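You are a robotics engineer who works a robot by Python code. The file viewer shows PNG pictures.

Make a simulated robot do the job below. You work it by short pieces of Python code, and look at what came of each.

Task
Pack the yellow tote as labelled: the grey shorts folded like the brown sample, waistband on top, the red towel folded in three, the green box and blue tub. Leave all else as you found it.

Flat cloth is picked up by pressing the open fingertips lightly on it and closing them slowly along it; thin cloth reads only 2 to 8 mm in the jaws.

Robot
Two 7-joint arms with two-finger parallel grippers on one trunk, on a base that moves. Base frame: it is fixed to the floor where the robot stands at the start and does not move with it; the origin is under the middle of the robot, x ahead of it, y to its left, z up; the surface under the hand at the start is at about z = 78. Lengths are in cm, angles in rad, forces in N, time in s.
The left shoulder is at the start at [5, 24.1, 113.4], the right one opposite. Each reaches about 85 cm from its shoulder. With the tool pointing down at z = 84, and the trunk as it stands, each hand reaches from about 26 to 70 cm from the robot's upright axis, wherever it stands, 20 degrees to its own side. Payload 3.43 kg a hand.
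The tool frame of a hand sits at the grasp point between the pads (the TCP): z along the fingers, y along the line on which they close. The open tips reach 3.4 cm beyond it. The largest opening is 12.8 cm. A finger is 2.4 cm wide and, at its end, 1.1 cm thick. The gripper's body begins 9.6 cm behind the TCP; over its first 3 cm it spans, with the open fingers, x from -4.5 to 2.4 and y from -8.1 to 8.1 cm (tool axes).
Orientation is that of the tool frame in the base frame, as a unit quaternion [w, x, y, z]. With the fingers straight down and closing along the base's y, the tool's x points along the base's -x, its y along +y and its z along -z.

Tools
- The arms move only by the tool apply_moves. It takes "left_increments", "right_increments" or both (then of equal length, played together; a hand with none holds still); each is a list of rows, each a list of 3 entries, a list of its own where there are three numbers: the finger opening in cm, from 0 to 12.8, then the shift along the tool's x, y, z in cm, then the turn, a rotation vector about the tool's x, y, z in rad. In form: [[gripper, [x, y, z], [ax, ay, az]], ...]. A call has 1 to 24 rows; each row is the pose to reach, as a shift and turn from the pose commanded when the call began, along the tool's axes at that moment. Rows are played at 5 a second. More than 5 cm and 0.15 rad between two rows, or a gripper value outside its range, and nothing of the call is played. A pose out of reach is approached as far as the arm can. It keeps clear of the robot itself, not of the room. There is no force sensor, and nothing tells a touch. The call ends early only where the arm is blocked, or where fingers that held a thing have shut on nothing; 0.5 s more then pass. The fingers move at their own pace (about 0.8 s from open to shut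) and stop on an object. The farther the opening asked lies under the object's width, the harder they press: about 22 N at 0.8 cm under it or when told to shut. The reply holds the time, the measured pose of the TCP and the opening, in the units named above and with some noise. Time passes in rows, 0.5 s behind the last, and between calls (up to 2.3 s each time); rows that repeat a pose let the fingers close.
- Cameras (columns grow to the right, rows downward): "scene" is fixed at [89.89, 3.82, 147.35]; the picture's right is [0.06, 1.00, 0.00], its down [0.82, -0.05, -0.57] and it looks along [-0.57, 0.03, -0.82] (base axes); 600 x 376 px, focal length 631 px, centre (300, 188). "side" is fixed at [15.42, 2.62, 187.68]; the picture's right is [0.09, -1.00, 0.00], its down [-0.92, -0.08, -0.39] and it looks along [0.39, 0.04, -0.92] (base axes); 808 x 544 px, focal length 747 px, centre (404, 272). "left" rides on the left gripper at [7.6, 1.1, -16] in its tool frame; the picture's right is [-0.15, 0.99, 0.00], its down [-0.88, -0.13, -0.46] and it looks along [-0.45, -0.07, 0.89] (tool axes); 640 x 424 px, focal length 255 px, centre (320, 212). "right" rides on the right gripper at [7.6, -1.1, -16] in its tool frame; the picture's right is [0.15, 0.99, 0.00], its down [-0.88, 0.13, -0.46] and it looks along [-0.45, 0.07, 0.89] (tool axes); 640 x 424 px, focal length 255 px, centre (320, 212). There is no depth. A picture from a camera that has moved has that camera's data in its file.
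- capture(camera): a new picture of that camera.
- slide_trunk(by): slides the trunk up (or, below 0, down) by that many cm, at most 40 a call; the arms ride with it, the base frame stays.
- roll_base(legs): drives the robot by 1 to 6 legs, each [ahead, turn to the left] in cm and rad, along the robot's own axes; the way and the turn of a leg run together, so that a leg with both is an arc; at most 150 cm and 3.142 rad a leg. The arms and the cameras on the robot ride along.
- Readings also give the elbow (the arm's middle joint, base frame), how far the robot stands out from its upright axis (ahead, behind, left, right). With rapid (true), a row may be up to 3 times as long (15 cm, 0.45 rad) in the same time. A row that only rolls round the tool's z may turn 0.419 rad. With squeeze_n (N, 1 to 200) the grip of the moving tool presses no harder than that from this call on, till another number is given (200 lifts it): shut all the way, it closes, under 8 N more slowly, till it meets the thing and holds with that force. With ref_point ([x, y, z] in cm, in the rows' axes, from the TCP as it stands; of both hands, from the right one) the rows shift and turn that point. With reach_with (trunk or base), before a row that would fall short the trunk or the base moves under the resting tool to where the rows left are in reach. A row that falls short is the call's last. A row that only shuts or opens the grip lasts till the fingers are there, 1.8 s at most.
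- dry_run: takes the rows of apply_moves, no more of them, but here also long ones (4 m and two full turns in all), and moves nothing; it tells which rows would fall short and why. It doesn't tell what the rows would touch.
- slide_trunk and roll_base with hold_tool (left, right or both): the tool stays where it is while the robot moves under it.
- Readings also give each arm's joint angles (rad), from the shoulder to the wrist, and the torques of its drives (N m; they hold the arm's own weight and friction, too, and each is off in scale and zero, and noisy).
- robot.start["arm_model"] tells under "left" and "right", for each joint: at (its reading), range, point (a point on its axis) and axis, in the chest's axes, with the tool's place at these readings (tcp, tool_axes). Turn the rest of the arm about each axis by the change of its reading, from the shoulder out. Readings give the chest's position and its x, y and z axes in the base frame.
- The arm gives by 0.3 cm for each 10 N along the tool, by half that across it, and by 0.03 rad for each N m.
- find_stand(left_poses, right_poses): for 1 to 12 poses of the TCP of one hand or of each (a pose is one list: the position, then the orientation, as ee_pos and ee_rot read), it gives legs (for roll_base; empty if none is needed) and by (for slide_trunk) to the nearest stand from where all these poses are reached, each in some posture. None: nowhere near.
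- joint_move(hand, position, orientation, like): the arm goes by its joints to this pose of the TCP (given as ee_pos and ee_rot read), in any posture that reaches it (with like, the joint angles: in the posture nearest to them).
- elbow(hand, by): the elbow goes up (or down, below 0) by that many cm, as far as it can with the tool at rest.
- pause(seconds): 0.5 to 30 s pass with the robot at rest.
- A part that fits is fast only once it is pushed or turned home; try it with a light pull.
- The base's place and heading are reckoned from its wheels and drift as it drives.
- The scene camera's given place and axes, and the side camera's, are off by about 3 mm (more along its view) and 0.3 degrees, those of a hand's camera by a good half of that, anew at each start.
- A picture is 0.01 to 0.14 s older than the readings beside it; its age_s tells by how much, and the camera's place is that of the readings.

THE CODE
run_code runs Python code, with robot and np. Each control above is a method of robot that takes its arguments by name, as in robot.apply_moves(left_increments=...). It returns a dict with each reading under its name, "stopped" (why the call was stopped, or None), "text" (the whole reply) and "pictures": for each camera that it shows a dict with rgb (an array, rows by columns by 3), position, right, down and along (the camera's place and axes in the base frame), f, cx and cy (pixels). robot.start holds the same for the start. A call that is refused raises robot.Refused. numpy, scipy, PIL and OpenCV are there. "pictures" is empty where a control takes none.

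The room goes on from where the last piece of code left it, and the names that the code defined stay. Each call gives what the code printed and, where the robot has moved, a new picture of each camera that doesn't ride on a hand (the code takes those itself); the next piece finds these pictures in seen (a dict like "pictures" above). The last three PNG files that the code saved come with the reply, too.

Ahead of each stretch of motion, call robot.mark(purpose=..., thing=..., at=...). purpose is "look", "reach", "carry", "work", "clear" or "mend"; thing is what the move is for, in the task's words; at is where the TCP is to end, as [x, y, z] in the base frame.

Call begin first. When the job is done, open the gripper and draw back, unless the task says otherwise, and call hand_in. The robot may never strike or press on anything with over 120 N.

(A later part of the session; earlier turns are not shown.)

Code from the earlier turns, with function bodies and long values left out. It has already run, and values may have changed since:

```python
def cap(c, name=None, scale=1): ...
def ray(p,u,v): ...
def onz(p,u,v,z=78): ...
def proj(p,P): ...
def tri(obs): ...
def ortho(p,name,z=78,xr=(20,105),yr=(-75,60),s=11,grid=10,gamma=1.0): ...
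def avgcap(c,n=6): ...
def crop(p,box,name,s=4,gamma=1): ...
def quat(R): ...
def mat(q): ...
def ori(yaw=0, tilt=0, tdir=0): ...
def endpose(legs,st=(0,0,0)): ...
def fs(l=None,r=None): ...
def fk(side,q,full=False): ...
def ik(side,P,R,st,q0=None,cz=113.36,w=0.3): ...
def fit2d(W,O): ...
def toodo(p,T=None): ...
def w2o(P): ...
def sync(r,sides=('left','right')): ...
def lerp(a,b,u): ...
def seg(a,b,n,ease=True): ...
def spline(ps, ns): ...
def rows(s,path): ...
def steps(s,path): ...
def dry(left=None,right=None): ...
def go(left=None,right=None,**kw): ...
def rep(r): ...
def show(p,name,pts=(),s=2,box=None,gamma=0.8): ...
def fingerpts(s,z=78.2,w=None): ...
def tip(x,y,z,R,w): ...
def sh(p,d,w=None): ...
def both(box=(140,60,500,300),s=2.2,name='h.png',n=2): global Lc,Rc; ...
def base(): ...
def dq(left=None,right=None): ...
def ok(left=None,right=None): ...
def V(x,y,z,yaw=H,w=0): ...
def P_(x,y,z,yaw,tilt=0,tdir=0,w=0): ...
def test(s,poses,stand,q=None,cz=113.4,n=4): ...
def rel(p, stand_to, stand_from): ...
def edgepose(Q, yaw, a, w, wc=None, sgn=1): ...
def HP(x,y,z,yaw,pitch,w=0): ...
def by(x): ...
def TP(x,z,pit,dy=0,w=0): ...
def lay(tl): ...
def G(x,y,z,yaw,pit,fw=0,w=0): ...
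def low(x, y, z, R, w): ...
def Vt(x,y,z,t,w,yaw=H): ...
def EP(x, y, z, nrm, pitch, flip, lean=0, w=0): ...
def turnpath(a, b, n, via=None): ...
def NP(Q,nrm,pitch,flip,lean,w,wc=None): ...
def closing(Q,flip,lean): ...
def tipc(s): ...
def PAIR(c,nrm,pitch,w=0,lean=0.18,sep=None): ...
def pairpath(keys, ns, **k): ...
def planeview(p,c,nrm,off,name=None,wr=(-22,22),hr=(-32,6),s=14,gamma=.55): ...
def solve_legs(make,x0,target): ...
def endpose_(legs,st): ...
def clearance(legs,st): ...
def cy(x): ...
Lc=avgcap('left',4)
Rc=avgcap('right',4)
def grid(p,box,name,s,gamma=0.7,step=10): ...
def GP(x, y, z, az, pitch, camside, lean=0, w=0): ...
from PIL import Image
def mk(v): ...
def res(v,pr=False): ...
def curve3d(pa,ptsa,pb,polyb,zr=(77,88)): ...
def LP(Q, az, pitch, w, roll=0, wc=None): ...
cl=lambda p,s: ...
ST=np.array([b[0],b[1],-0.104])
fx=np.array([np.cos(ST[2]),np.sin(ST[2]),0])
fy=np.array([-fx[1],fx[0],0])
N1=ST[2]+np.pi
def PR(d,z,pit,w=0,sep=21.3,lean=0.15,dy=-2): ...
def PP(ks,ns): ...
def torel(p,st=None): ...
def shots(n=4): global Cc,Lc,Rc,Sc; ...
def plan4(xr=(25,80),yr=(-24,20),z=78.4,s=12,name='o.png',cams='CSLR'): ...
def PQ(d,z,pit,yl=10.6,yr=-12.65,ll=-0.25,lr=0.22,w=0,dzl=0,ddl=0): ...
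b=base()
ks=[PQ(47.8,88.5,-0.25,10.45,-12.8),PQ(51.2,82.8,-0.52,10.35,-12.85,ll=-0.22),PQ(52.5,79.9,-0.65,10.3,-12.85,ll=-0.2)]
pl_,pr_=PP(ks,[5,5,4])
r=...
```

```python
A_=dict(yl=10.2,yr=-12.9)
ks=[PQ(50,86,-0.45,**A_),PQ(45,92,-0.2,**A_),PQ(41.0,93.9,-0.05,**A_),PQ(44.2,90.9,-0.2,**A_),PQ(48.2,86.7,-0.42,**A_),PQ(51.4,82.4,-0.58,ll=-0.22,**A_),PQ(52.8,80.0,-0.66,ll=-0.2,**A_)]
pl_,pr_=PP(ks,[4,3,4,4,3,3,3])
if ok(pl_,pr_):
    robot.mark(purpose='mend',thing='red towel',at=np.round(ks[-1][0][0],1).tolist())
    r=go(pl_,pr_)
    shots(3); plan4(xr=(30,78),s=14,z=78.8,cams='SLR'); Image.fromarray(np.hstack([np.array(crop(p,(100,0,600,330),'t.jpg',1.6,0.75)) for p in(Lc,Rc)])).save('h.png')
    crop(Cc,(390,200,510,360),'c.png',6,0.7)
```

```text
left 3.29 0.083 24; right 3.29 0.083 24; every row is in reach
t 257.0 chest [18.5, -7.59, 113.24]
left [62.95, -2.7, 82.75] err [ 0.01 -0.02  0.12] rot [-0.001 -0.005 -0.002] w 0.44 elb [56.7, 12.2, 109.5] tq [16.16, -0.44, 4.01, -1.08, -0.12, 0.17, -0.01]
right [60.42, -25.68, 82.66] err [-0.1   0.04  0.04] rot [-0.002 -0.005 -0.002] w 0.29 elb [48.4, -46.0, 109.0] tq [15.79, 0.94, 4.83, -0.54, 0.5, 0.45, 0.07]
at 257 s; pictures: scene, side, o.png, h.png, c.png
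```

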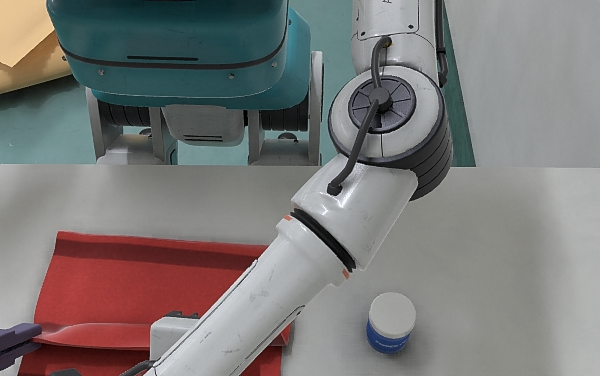

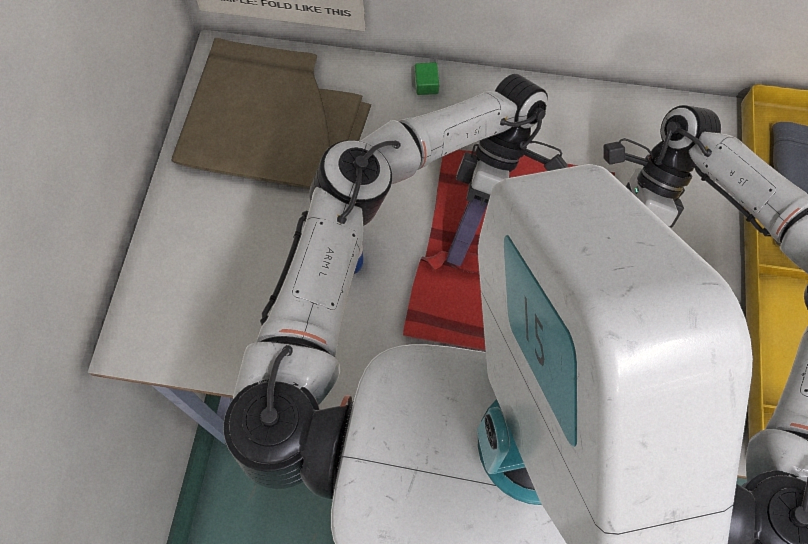

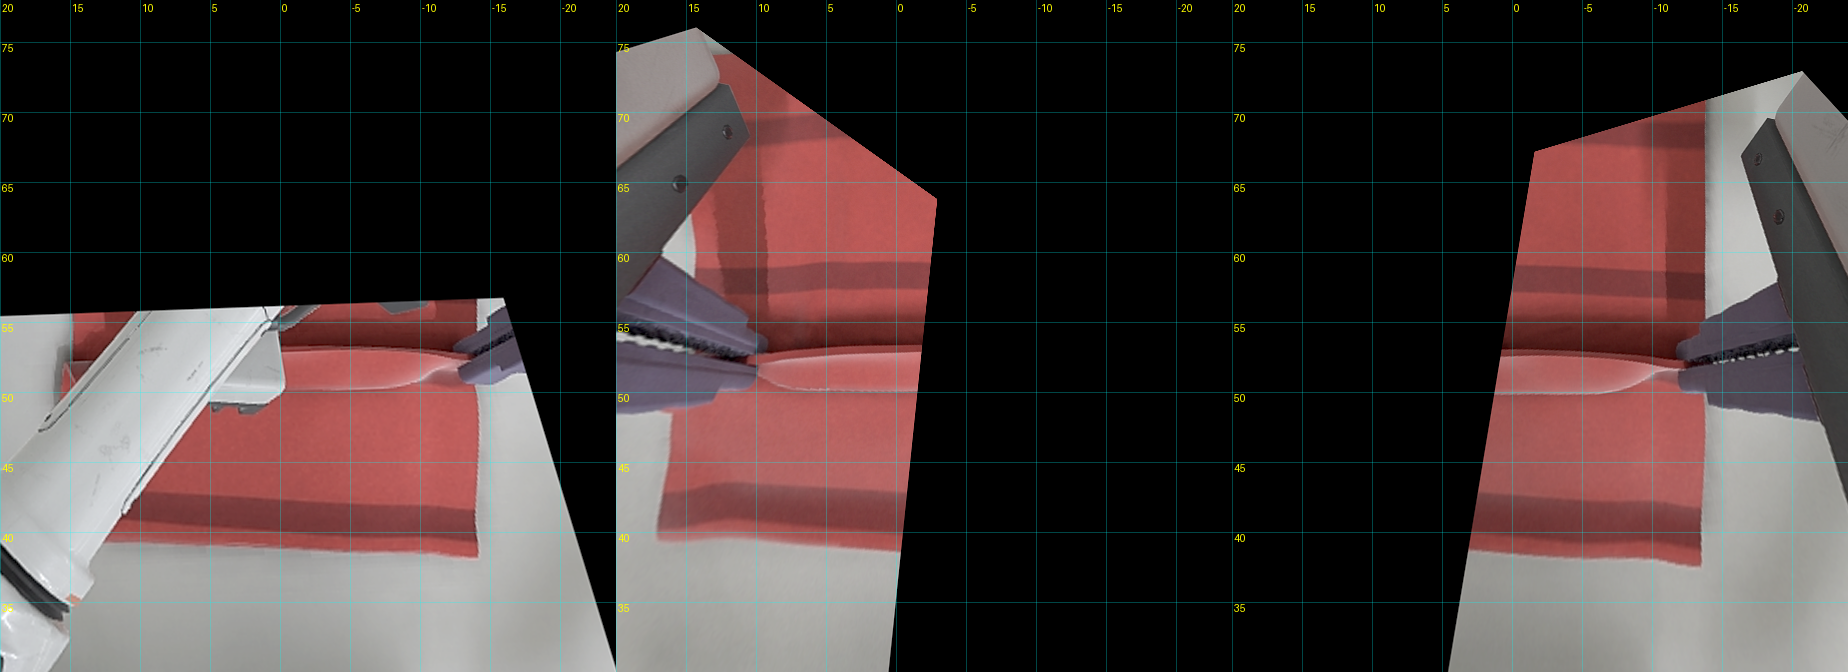

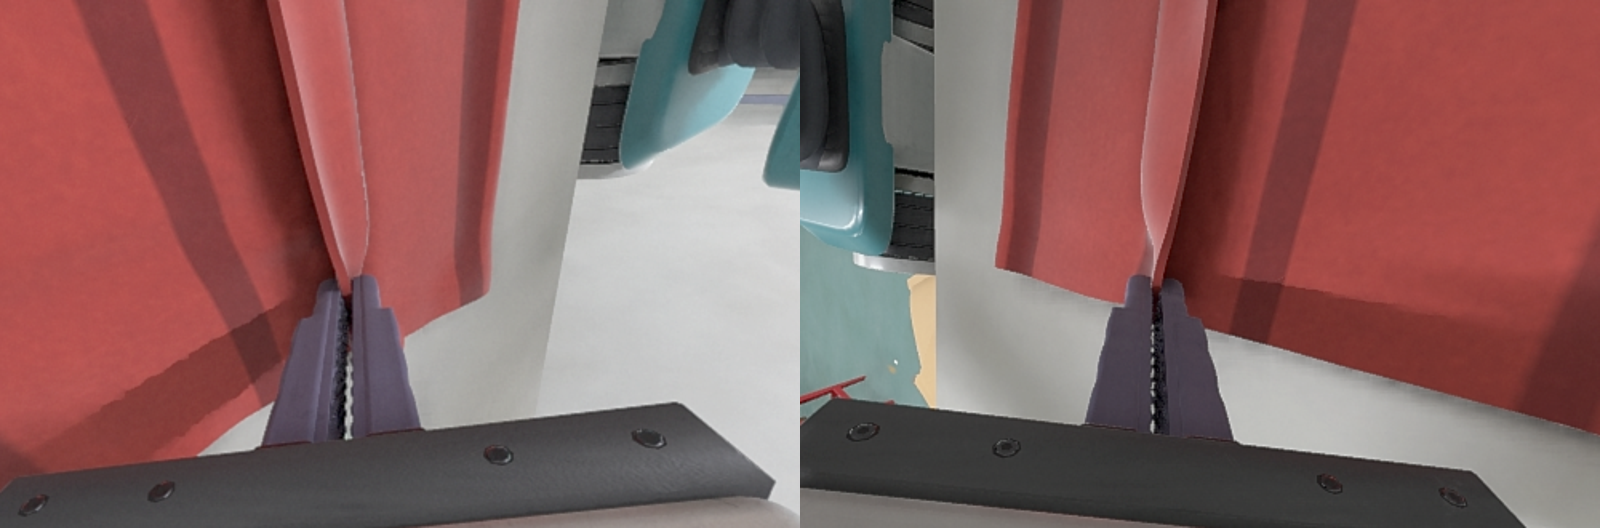

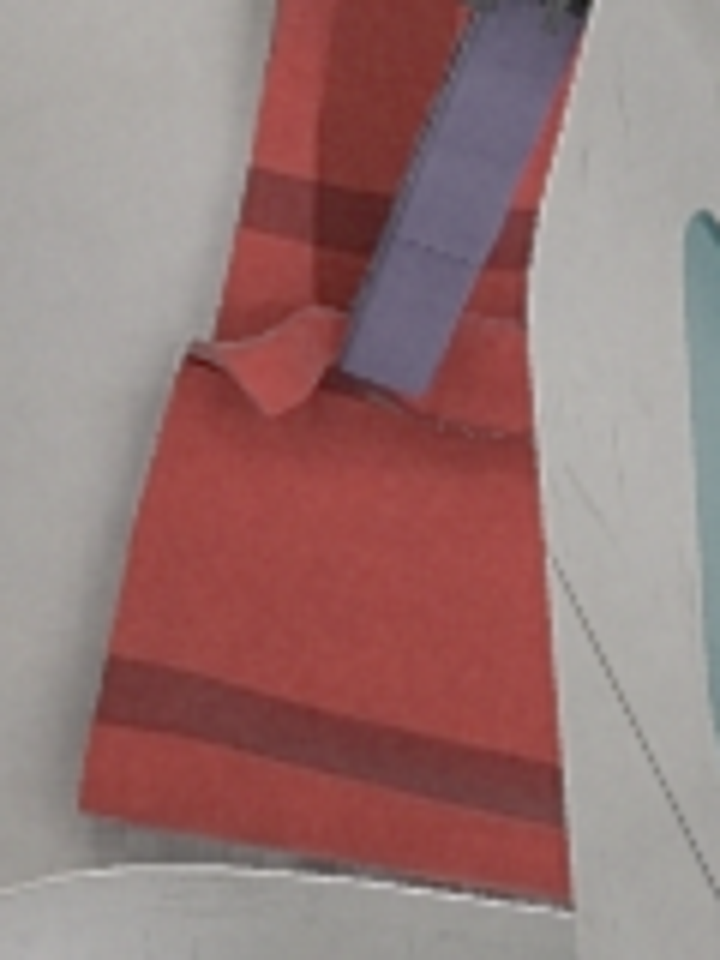

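```python
def PQ2(d,z,pit,w,**k):
    # keeps the lower (far) finger's pad where the shut tip would be
    out=[]
    for p in PQ(d,z,pit,w=w,**k):
        up=p[1][:,1]*np.sign(p[1][2,1]); out.append((p[0]+up*max(w-0.35,0)/2,p[1],w))
    return tuple(out)
ks=[PQ(54.4,79.7,-0.64,ll=-0.12,**A_)]
pl_,pr_=PP(ks,[4])
k2=[PQ2(54.4,79.7,-0.64,2.2,ll=-0.12,**A_),PQ2(57.5,80.0,-0.5,2.2,ll=0,**A_),PQ2(59.5,84,-0.3,3,ll=0.05,**A_)]
test('left',[k[0] for k in ks+k2],b); test('right',[k[1] for k in ks+k2],b)
if ok(pl_,pr_):
    robot.mark(purpose='work',thing='red towel',at=np.round(ks[-1][0][0],1).tolist())
    r=go(pl_,pr_)
    shots(3); plan4(xr=(30,78),s=14,z=78.8,cams='SLR'); crop(Cc,(390,200,510,360),'c.png',5,0.7)
```

```text
[65. -3. 82.] [ 1.46  0.06 -1.85  0.76 -1.13  1.86 -0.91] 0.0 [ 56.7  12.6 109.3]
   [64. -2. 83.] [ 1.47  0.1  -1.84  0.84 -1.12  1.85 -0.86] 0.0 [ 56.8  13.6 109.7]
   [66. -2. 83.] [ 1.51  0.21 -1.8   0.96 -1.14  1.71 -0.84] 0.0 [ 57.   17.1 111. ]
   [67. -2. 88.] [ 1.62  0.37 -1.77  1.26 -1.21  1.57 -0.7 ] 0.0 [ 56.5  21.9 114.6]
   [ 62. -26.  82.] [ 1.43  0.37 -1.76  0.98 -1.    1.7  -0.93] 0.0 [ 48.9 -44.7 108.9]
   [ 61. -26.  83.] [ 1.44  0.4  -1.76  1.04 -1.    1.69 -0.9 ] 0.0 [ 48.6 -45.5 109.2]
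   [ 64. -26.  83.] [ 1.48  0.42 -1.75  1.08 -1.06  1.6  -0.9 ] 0.0 [ 48.5 -46.  110.4]
   [ 65. -26.  88.] [ 1.59  0.54 -1.73  1.34 -1.15  1.49 -0.79] 0.0 [ 46.8 -49.2 113.7]
left 0.4 0.021 4; right 0.39 0.005 4; every row is in reach
t 258.6 chest [18.53, -7.59, 113.24]
left [64.63, -2.62, 82.45] err [ 0.1  -0.04  0.04] rot [ 0.006 -0.001 -0.006] w 0.44 elb [56.7, 12.4, 109.2] tq [16.69, -1.25, 4.34, -0.98, 0.28, 0.54, 0.04]
right [62.06, -25.92, 82.39] err [-0.   -0.04  0.03] rot [ 0.     0.005 -0.004] w 0.29 elb [48.9, -44.7, 108.7] tq [16.04, 0.9, 4.06, -0.74, 0.51, 0.61, -0.08]
at 259 s; pictures: scene, side, o.png, c.png
```

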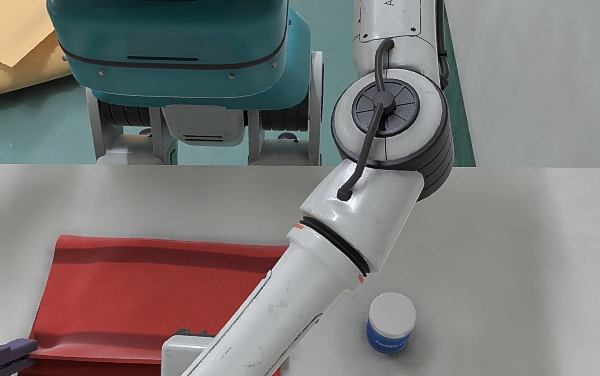

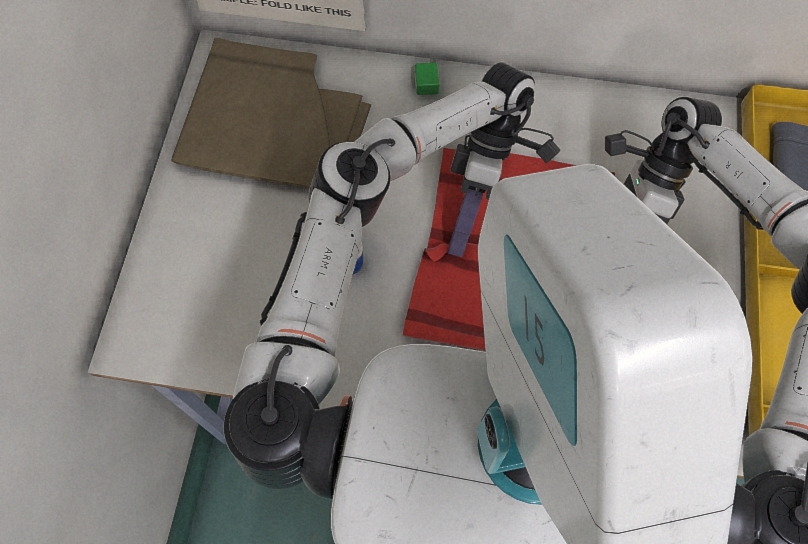

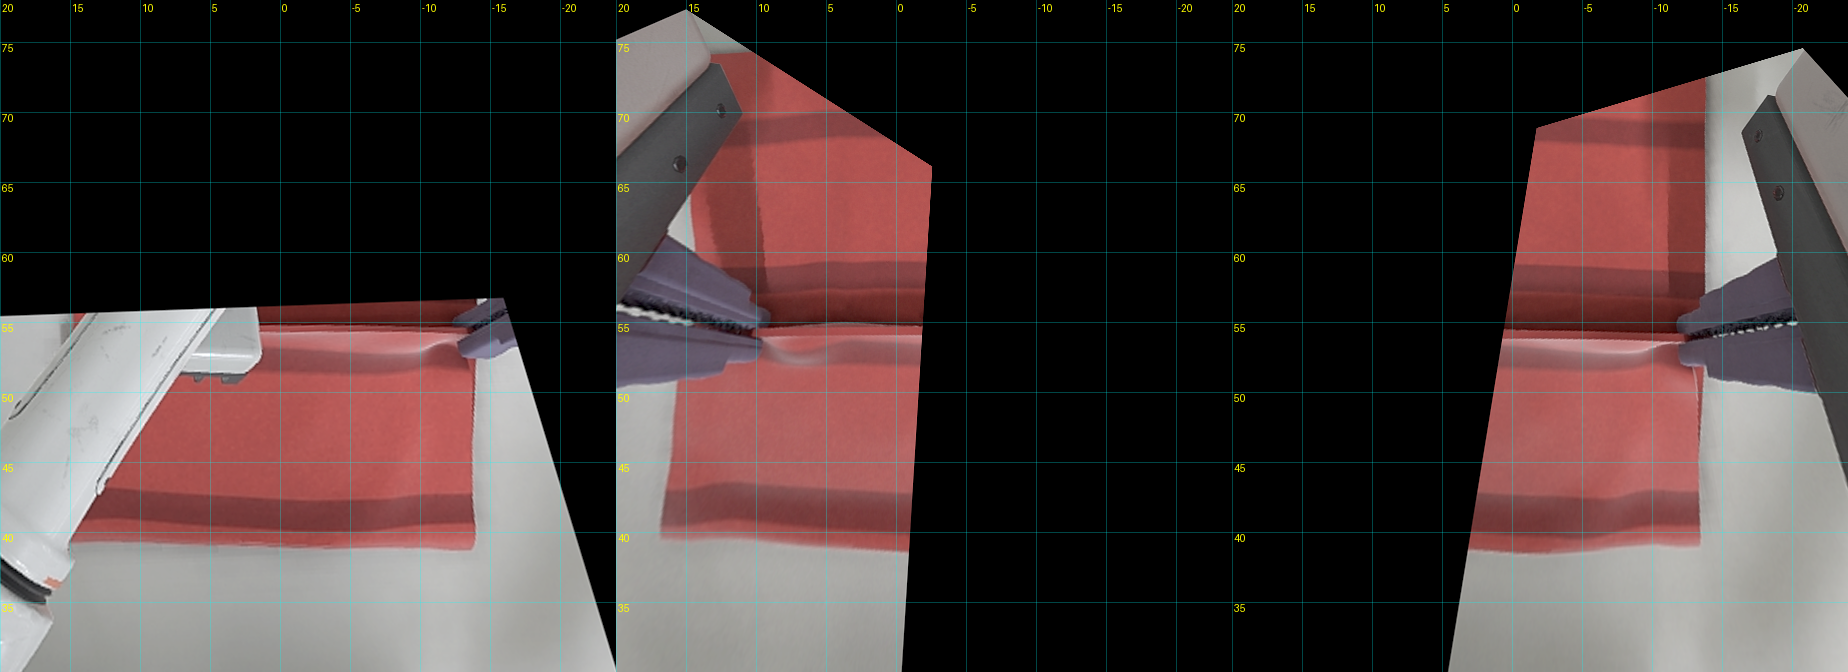

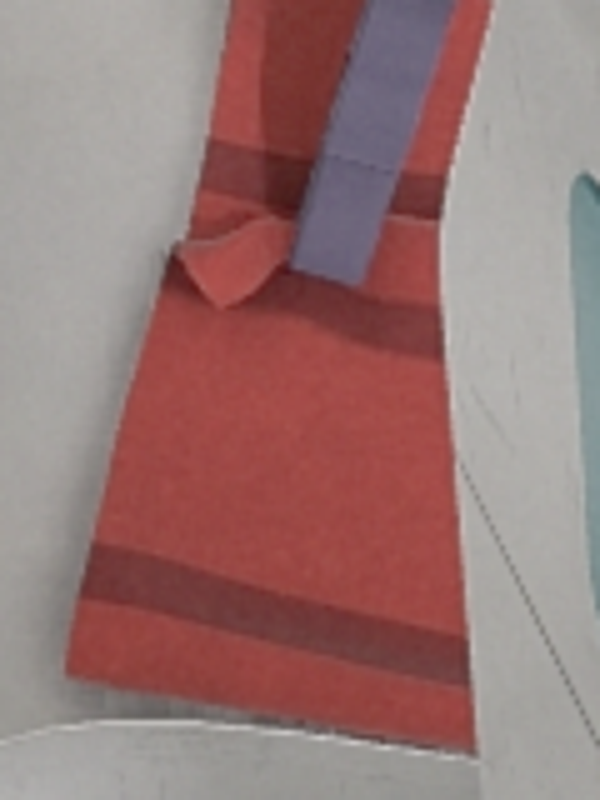

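```python
k2=[PQ2(54.4,79.7,-0.64,2.2,ll=-0.12,**A_),PQ2(58.0,80.0,-0.5,2.2,ll=0,**A_),PQ2(60.5,85,-0.28,3,ll=0.05,**A_)]
pl_,pr_=PP(k2,[1,5,4])
if ok(pl_,pr_):
    robot.mark(purpose='clear',thing='red towel',at=np.round(k2[-1][0][0],1).tolist())
    r=go(pl_,pr_)
    shots(3); plan4(xr=(30,78),s=14,z=78.6,cams='SLR'); crop(Cc,(390,200,510,360),'c.png',5,0.7)
    Image.fromarray(np.hstack([np.array(crop(p,(100,0,600,330),'t.jpg',1.6,0.75)) for p in(Lc,Rc)])).save('h.png')
```

```text
left 1.83 0.056 10; right 1.83 0.055 10; every row is in reach
t 261.8 chest [18.54, -7.59, 113.33]
left [68.36, -2.42, 88.57] err [ 0.04 -0.03 -0.06] rot [-0.004 -0.002 -0.003] w 3.04 elb [56.5, 21.6, 115.31] tq [15.41, -1.41, 6.27, -1.12, 0.24, 0.09, -0.01]
right [65.82, -26.28, 88.58] err [ 0.02 -0.01  0.02] rot [ 0.001 -0.001 -0.002] w 2.99 elb [47.0, -49.0, 114.5] tq [14.82, -0.81, 5.5, -0.96, 0.41, 0.13, 0.02]
at 262 s; pictures: scene, side, o.png, c.png, h.png
```

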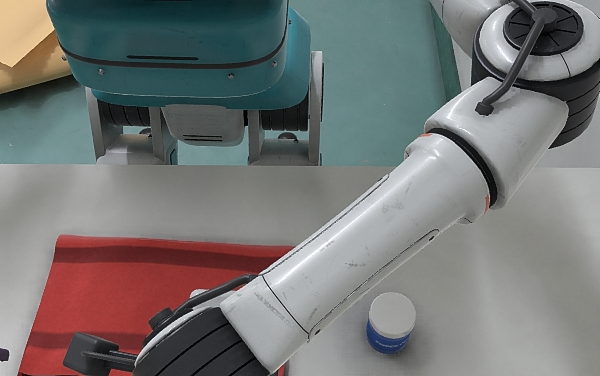

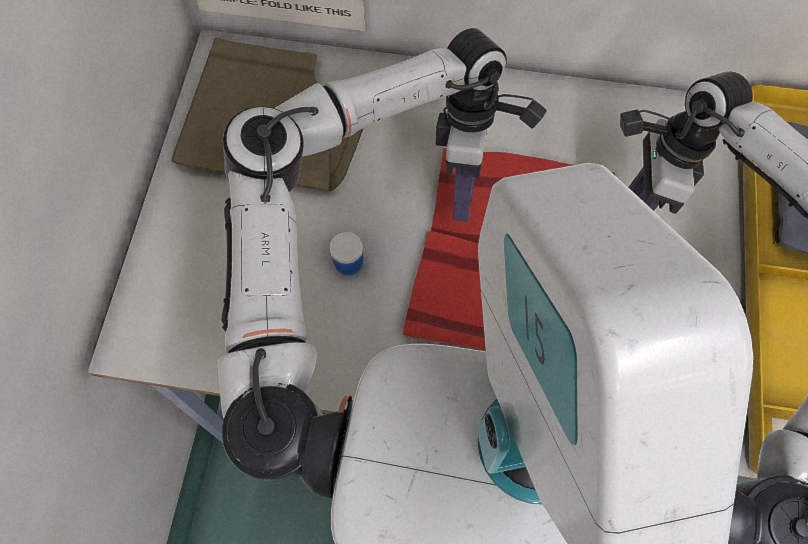

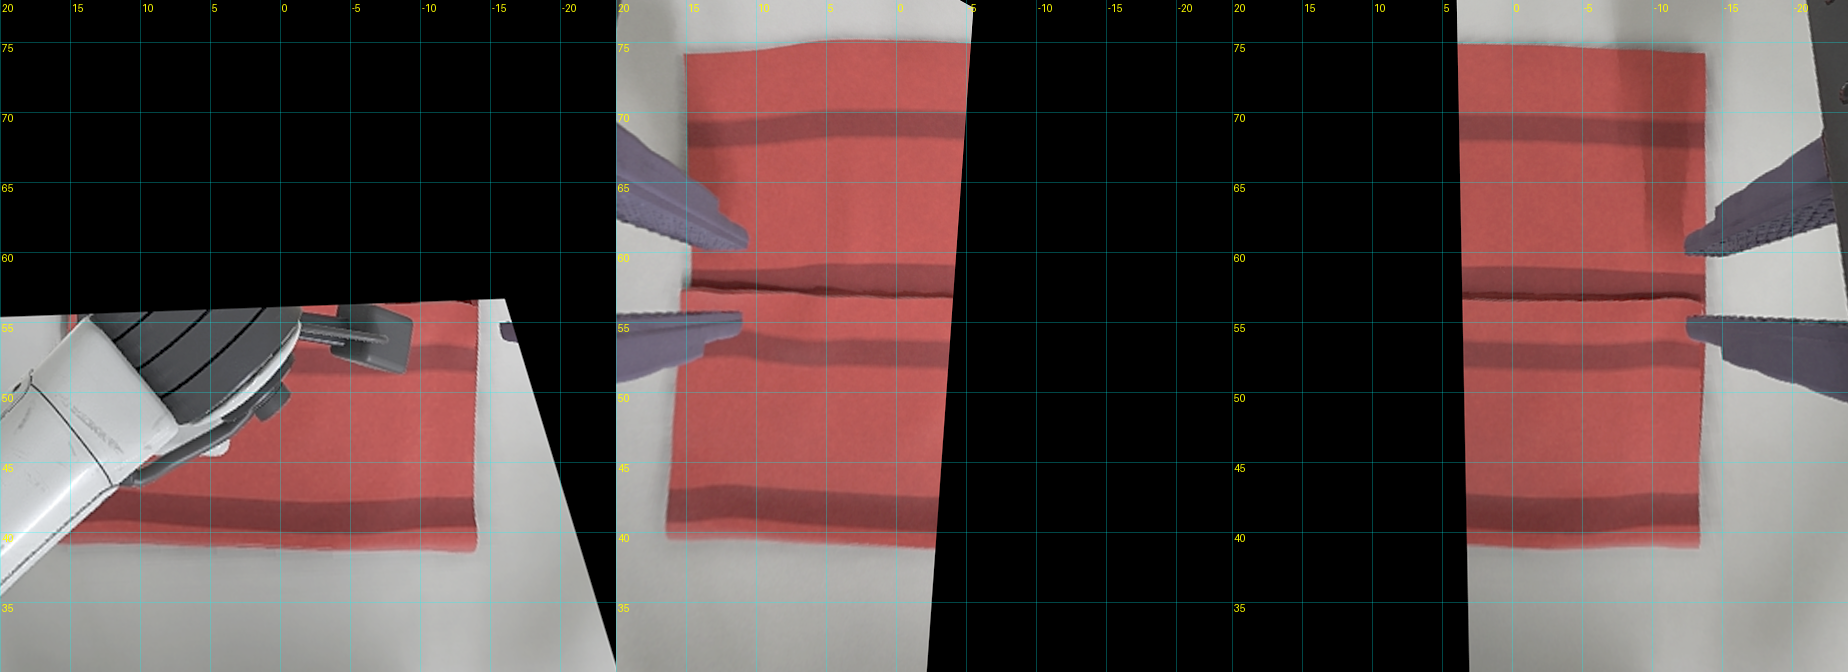

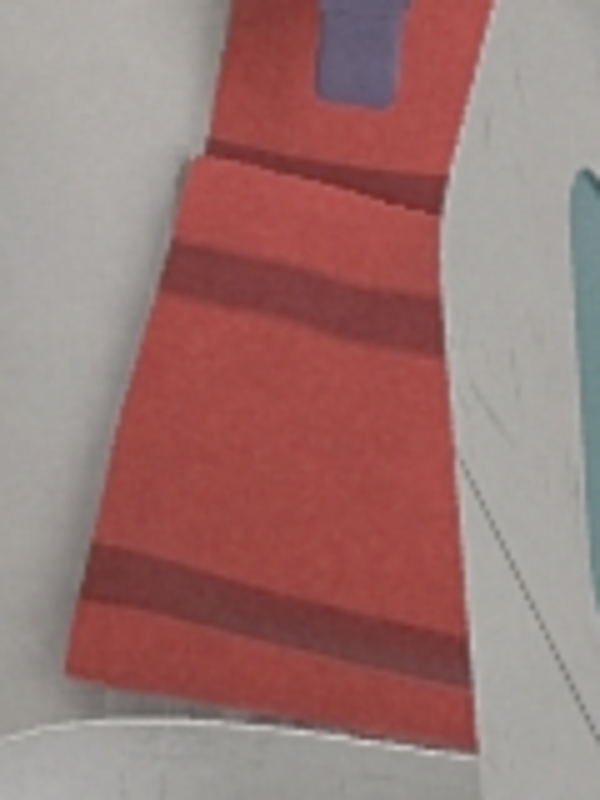

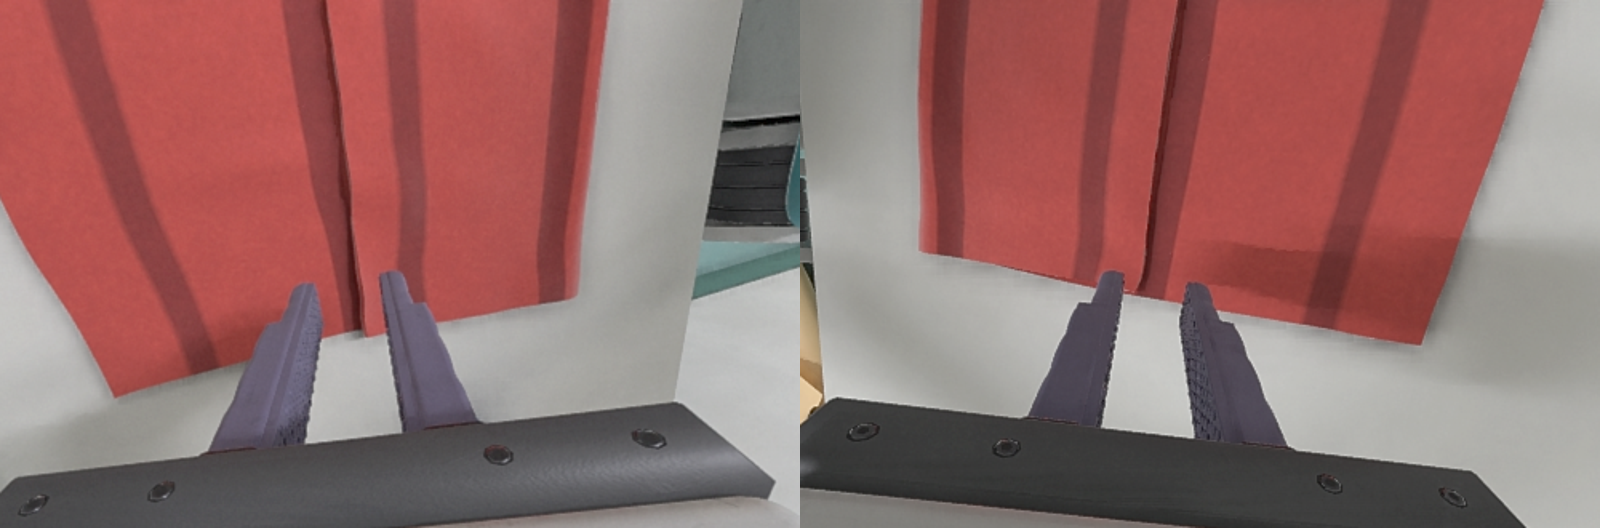

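```python
def TP(d,y,z): return np.r_[ST[:2],z]+d*fx+y*fy
def FP(w,dz=0,wc=None):
    return NP(TP(70.9,13.1,78.2+dz),N1,-0.07,0,0.0,-w,w if wc is None else wc),NP(TP(70.85,-11.9,78.2+dz),N1,-0.07,1,0.0,-w,w if wc is None else wc)
ks=[FP(4.2,3.0),FP(4.2)]
test('left',[k[0] for k in ks],b); test('right',[k[1] for k in ks],b)
pl_,pr_=PP(ks,[6,4])
for p in ks[-1]:
    for sg in(1,-1):
        T=p[0]+3.4*p[1][:,2]+sg*2.1*p[1][:,1]-np.r_[ST[:2],0]; print(np.round([T@fx,T@fy,T[2]],2))
if ok(pl_,pr_):
    robot.mark(purpose='reach',thing='red towel',at=np.round(ks[-1][0][0],1).tolist())
    r=go(pl_,pr_)
    both((220,80,420,260),4)
```

```text
[82. -1. 84.] [ 1.55  0.07 -1.84  0.53 -1.31  1.48 -1.13] 0.0 [ 56.9  12.7 112.2]
   [82. -1. 81.] [ 1.49  0.04 -1.85  0.47 -1.32  1.44 -1.16] 0.0 [ 56.7  11.9 110.4]
   [ 79. -26.  84.] [ 1.55  0.02 -1.86  0.47 -1.29  1.48 -1.14] 0.0 [ 51.9 -34.  112.1]
   [ 79. -26.  81.] [ 1.49 -0.02 -1.87  0.4  -1.3   1.44 -1.17] 0.0 [ 51.8 -33.  110.2]
[70.9 13.1 78.2]
[75.09 13.1  77.91]
[ 75.04 -11.9   77.91]
[ 70.85 -11.9   78.2 ]
left 3.53 0.036 10; right 3.47 0.051 10; every row is in reach
t 264.4 chest [18.48, -7.59, 113.34]
left [81.65, -1.07, 81.62] err [ 0.05 -0.04  0.18] rot [-0.004  0.001 -0.001] w 4.03 elb [56.7, 11.8, 110.3] tq [16.09, -0.78, 2.58, -1.39, -0.22, -0.28, -0.03]
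right [78.89, -25.91, 81.6] err [-0.06 -0.02  0.16] rot [-0.002 -0.     0.001] w 4.29 elb [51.8, -33.2, 110.2] tq [17.08, -0.04, 2.22, -1.36, -0.03, 0.1, 0.04]
at 264 s; pictures: scene, side, h.png
```

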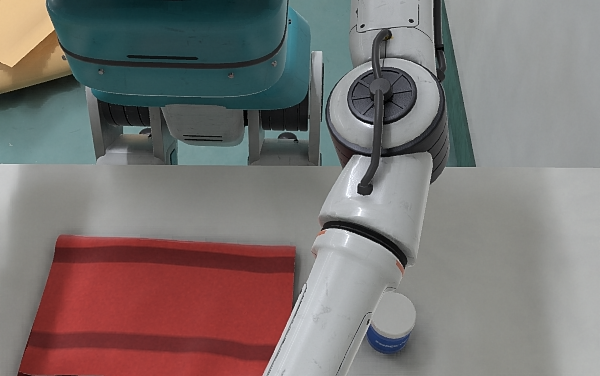

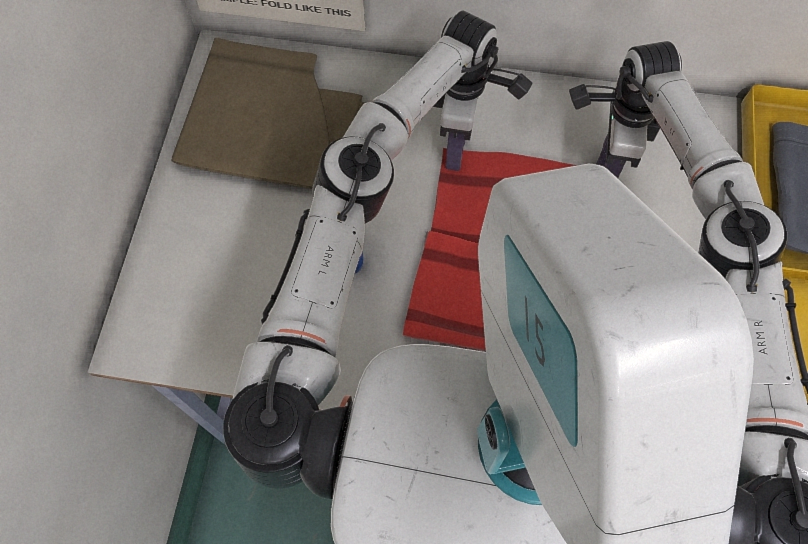

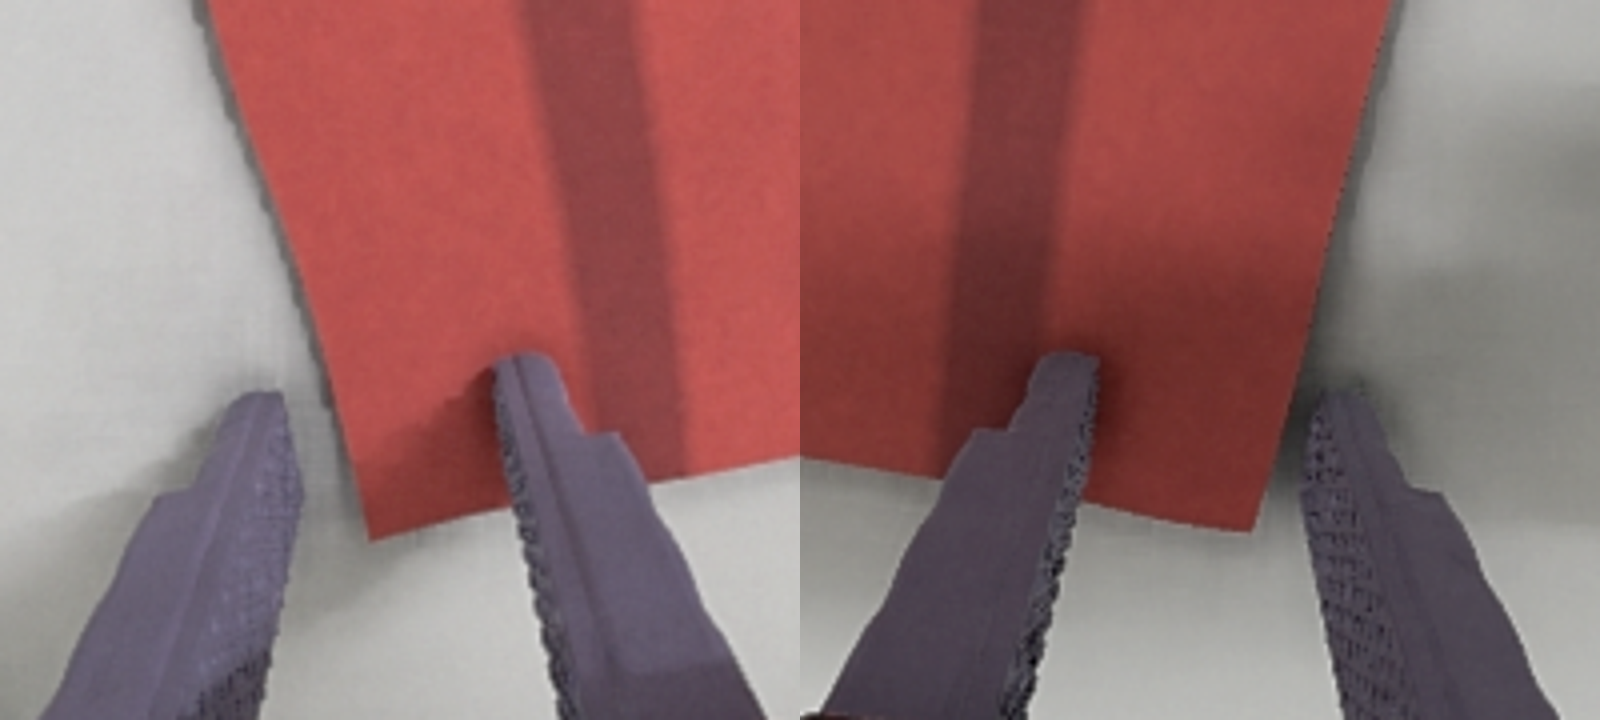

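```python
cs=[FP(w,-0.1*(4.2-w)/3.6) for w in np.linspace(4.2,0.6,8)[1:]]+[FP(0.6,-0.1,0)]
pl_=[c[0] for c in cs]; pr_=[c[1] for c in cs]
if ok(pl_,pr_):
    r=go(pl_,pr_)
    both((220,80,420,260),4)
```

```text
left 0.26 0.0 8; right 0.26 0.0 8; every row is in reach
t 271.2 chest [18.49, -7.58, 113.34]
left [79.93, -0.96, 81.71] err [ 0.12 -0.11  0.24] rot [-0.005 -0.003 -0.001] w 0.42 elb [57.1, 15.4, 111.2] tq [14.55, -0.77, 3.51, -0.7, 0.13, 0.14, 0.05]
right [77.17, -25.73, 81.68] err [ 0.   -0.02  0.21] rot [-0.004 -0.005  0.002] w 0.62 elb [51.5, -37.1, 111.3] tq [15.81, -0.13, 3.65, -1.55, 0.15, 0.46, -0.06]
at 271 s; pictures: scene, side, h.png
```

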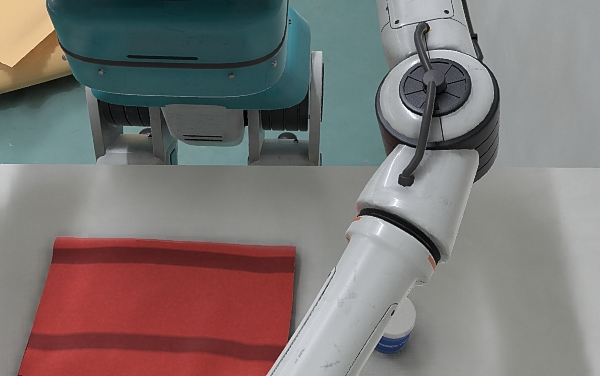

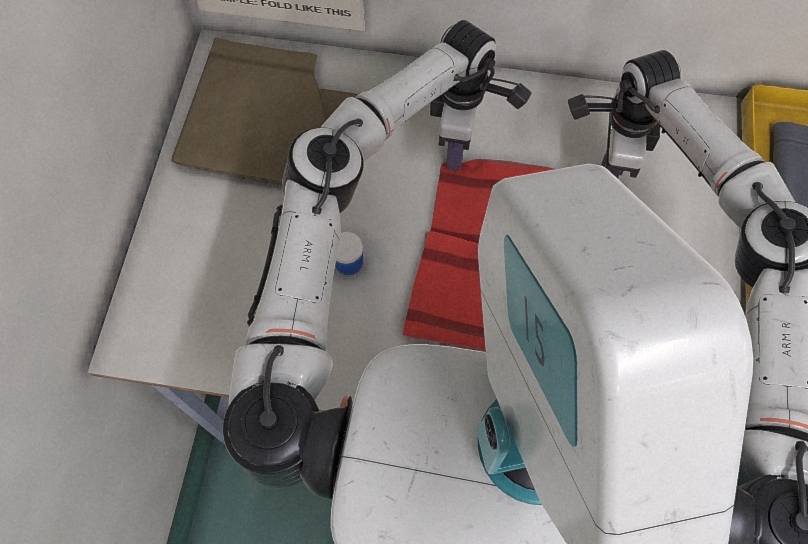

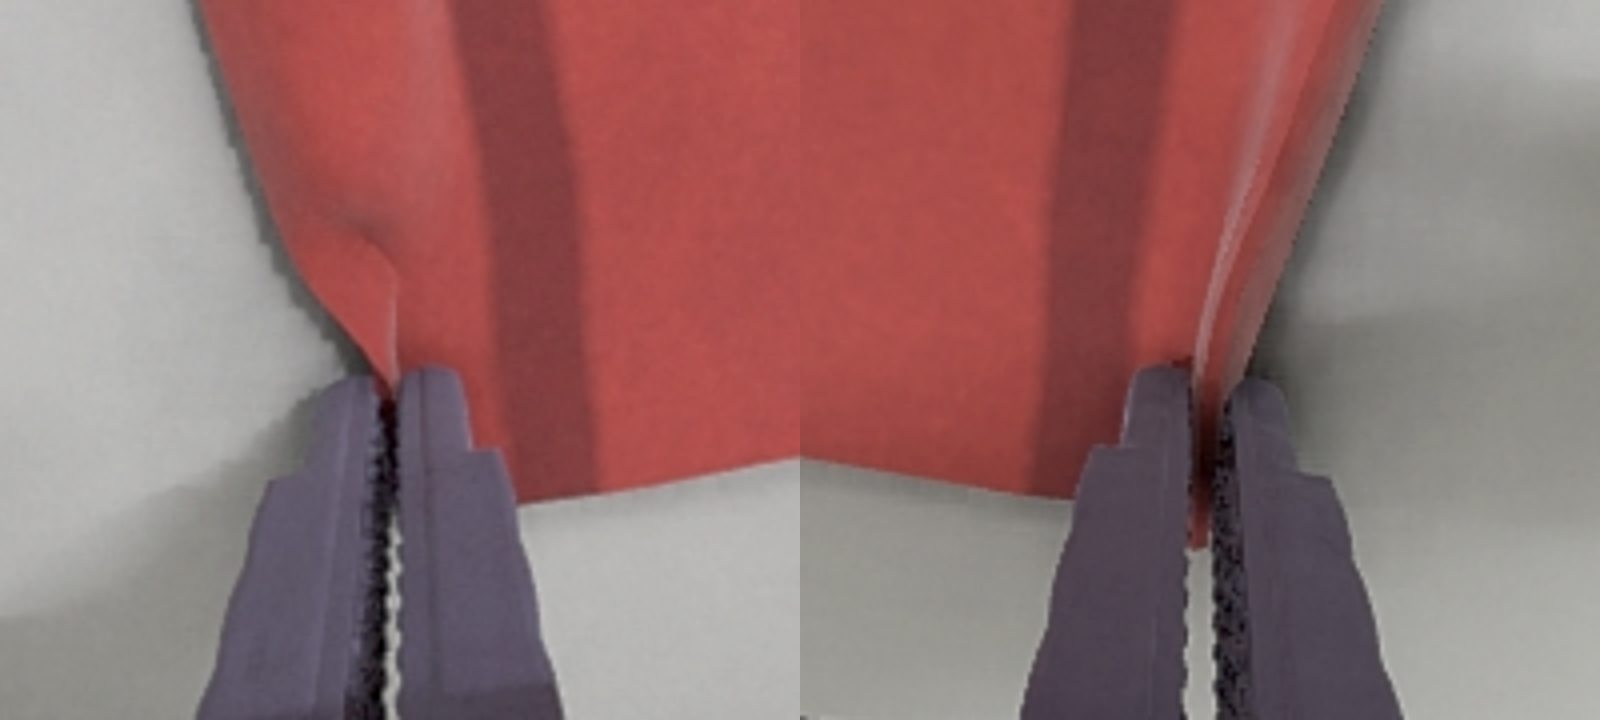

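```python
B_=dict(yl=13.1,yr=-11.9,ll=0.03,lr=0.03)
ks=[PQ(70.6,81.5,-0.03,**B_),PQ(66.5,88,0.2,**B_)]
pl_,pr_=PP(ks,[4,5])
if ok(pl_,pr_):
    robot.mark(purpose='work',thing='red towel',at=np.round(PQ(45.4,80.3,0.8,**B_)[0][0],1).tolist())
    r=go(pl_,pr_)
    both((120,0,520,280),2)
```

```text
left 2.01 0.046 9; right 2.02 0.046 9; every row is in reach
t 273.5 chest [18.56, -7.59, 113.13]
left [74.28, -0.22, 91.3] err [ 0.04 -0.06 -0.03] rot [-0.001  0.001 -0.003] w 0.39 elb [54.6, 26.6, 119.1] tq [14.5, -1.49, 7.08, -1.98, -0.18, -0.2, 0.01]
right [71.64, -25.22, 91.42] err [0.02 0.01 0.09] rot [ 0.005 -0.002  0.   ] w 0.6 elb [47.1, -47.5, 119.8] tq [14.47, -0.69, 6.06, -2.59, -0.14, -0.06, -0.01]
at 274 s; pictures: scene, side, h.png
```

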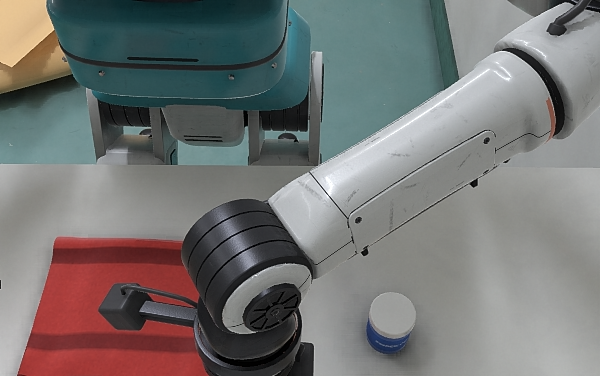

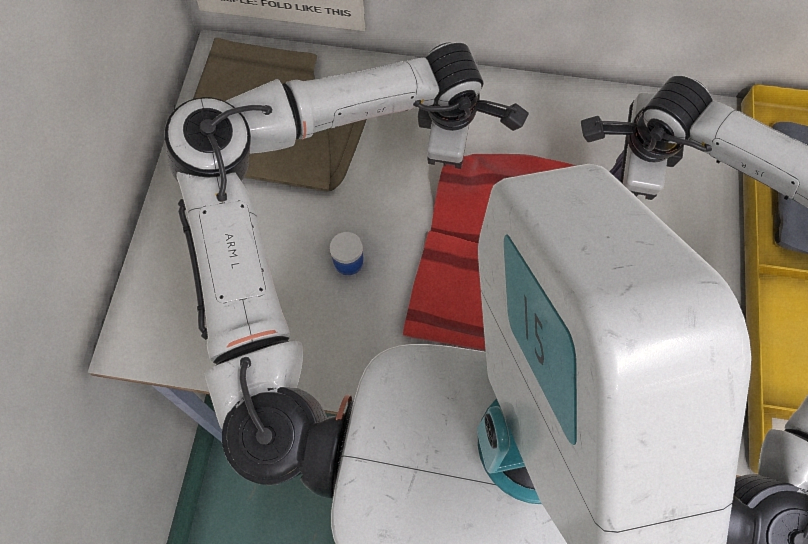

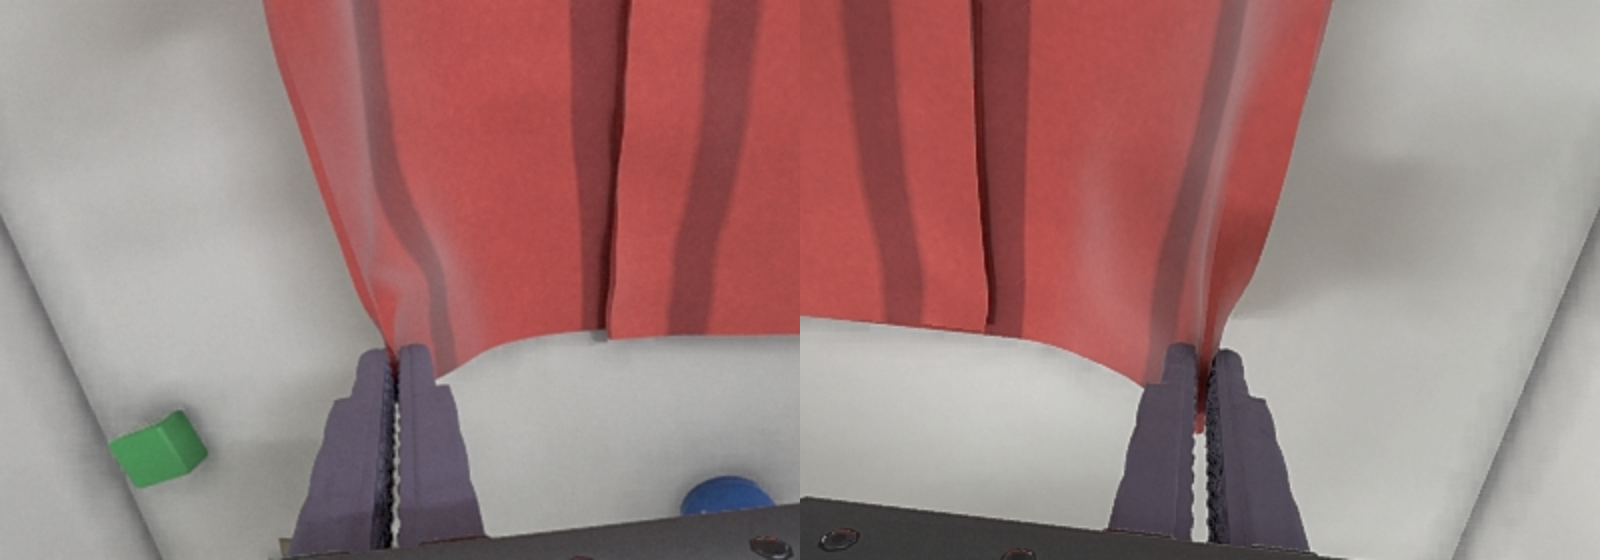

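```python
r=robot.roll_base(legs=[[-17.0,0.0]]); sync(r); b=base(); print(b,r['stopped'])
shots(2); plan4(xr=(30,70),s=12,z=78.7)
for s_ in('left','right'):
    t=tipc(s_)-np.r_[ST[:2],0]; print(t@fx,t@fy,t[2])
Image.fromarray(np.hstack([np.array(crop(p,(120,0,520,280),'t.jpg',2,0.75)) for p in(Lc,Rc)])).save('h.png')
```

```text
(1.64, -5.77, np.float64(-0.10790751798304292)) None
49.5506903687495 13.02806096339381 87.97042001251381
49.4500154759546 -11.858869928012759 88.05137073024882
at 276 s; pictures: scene, side, o.png, h.png
```

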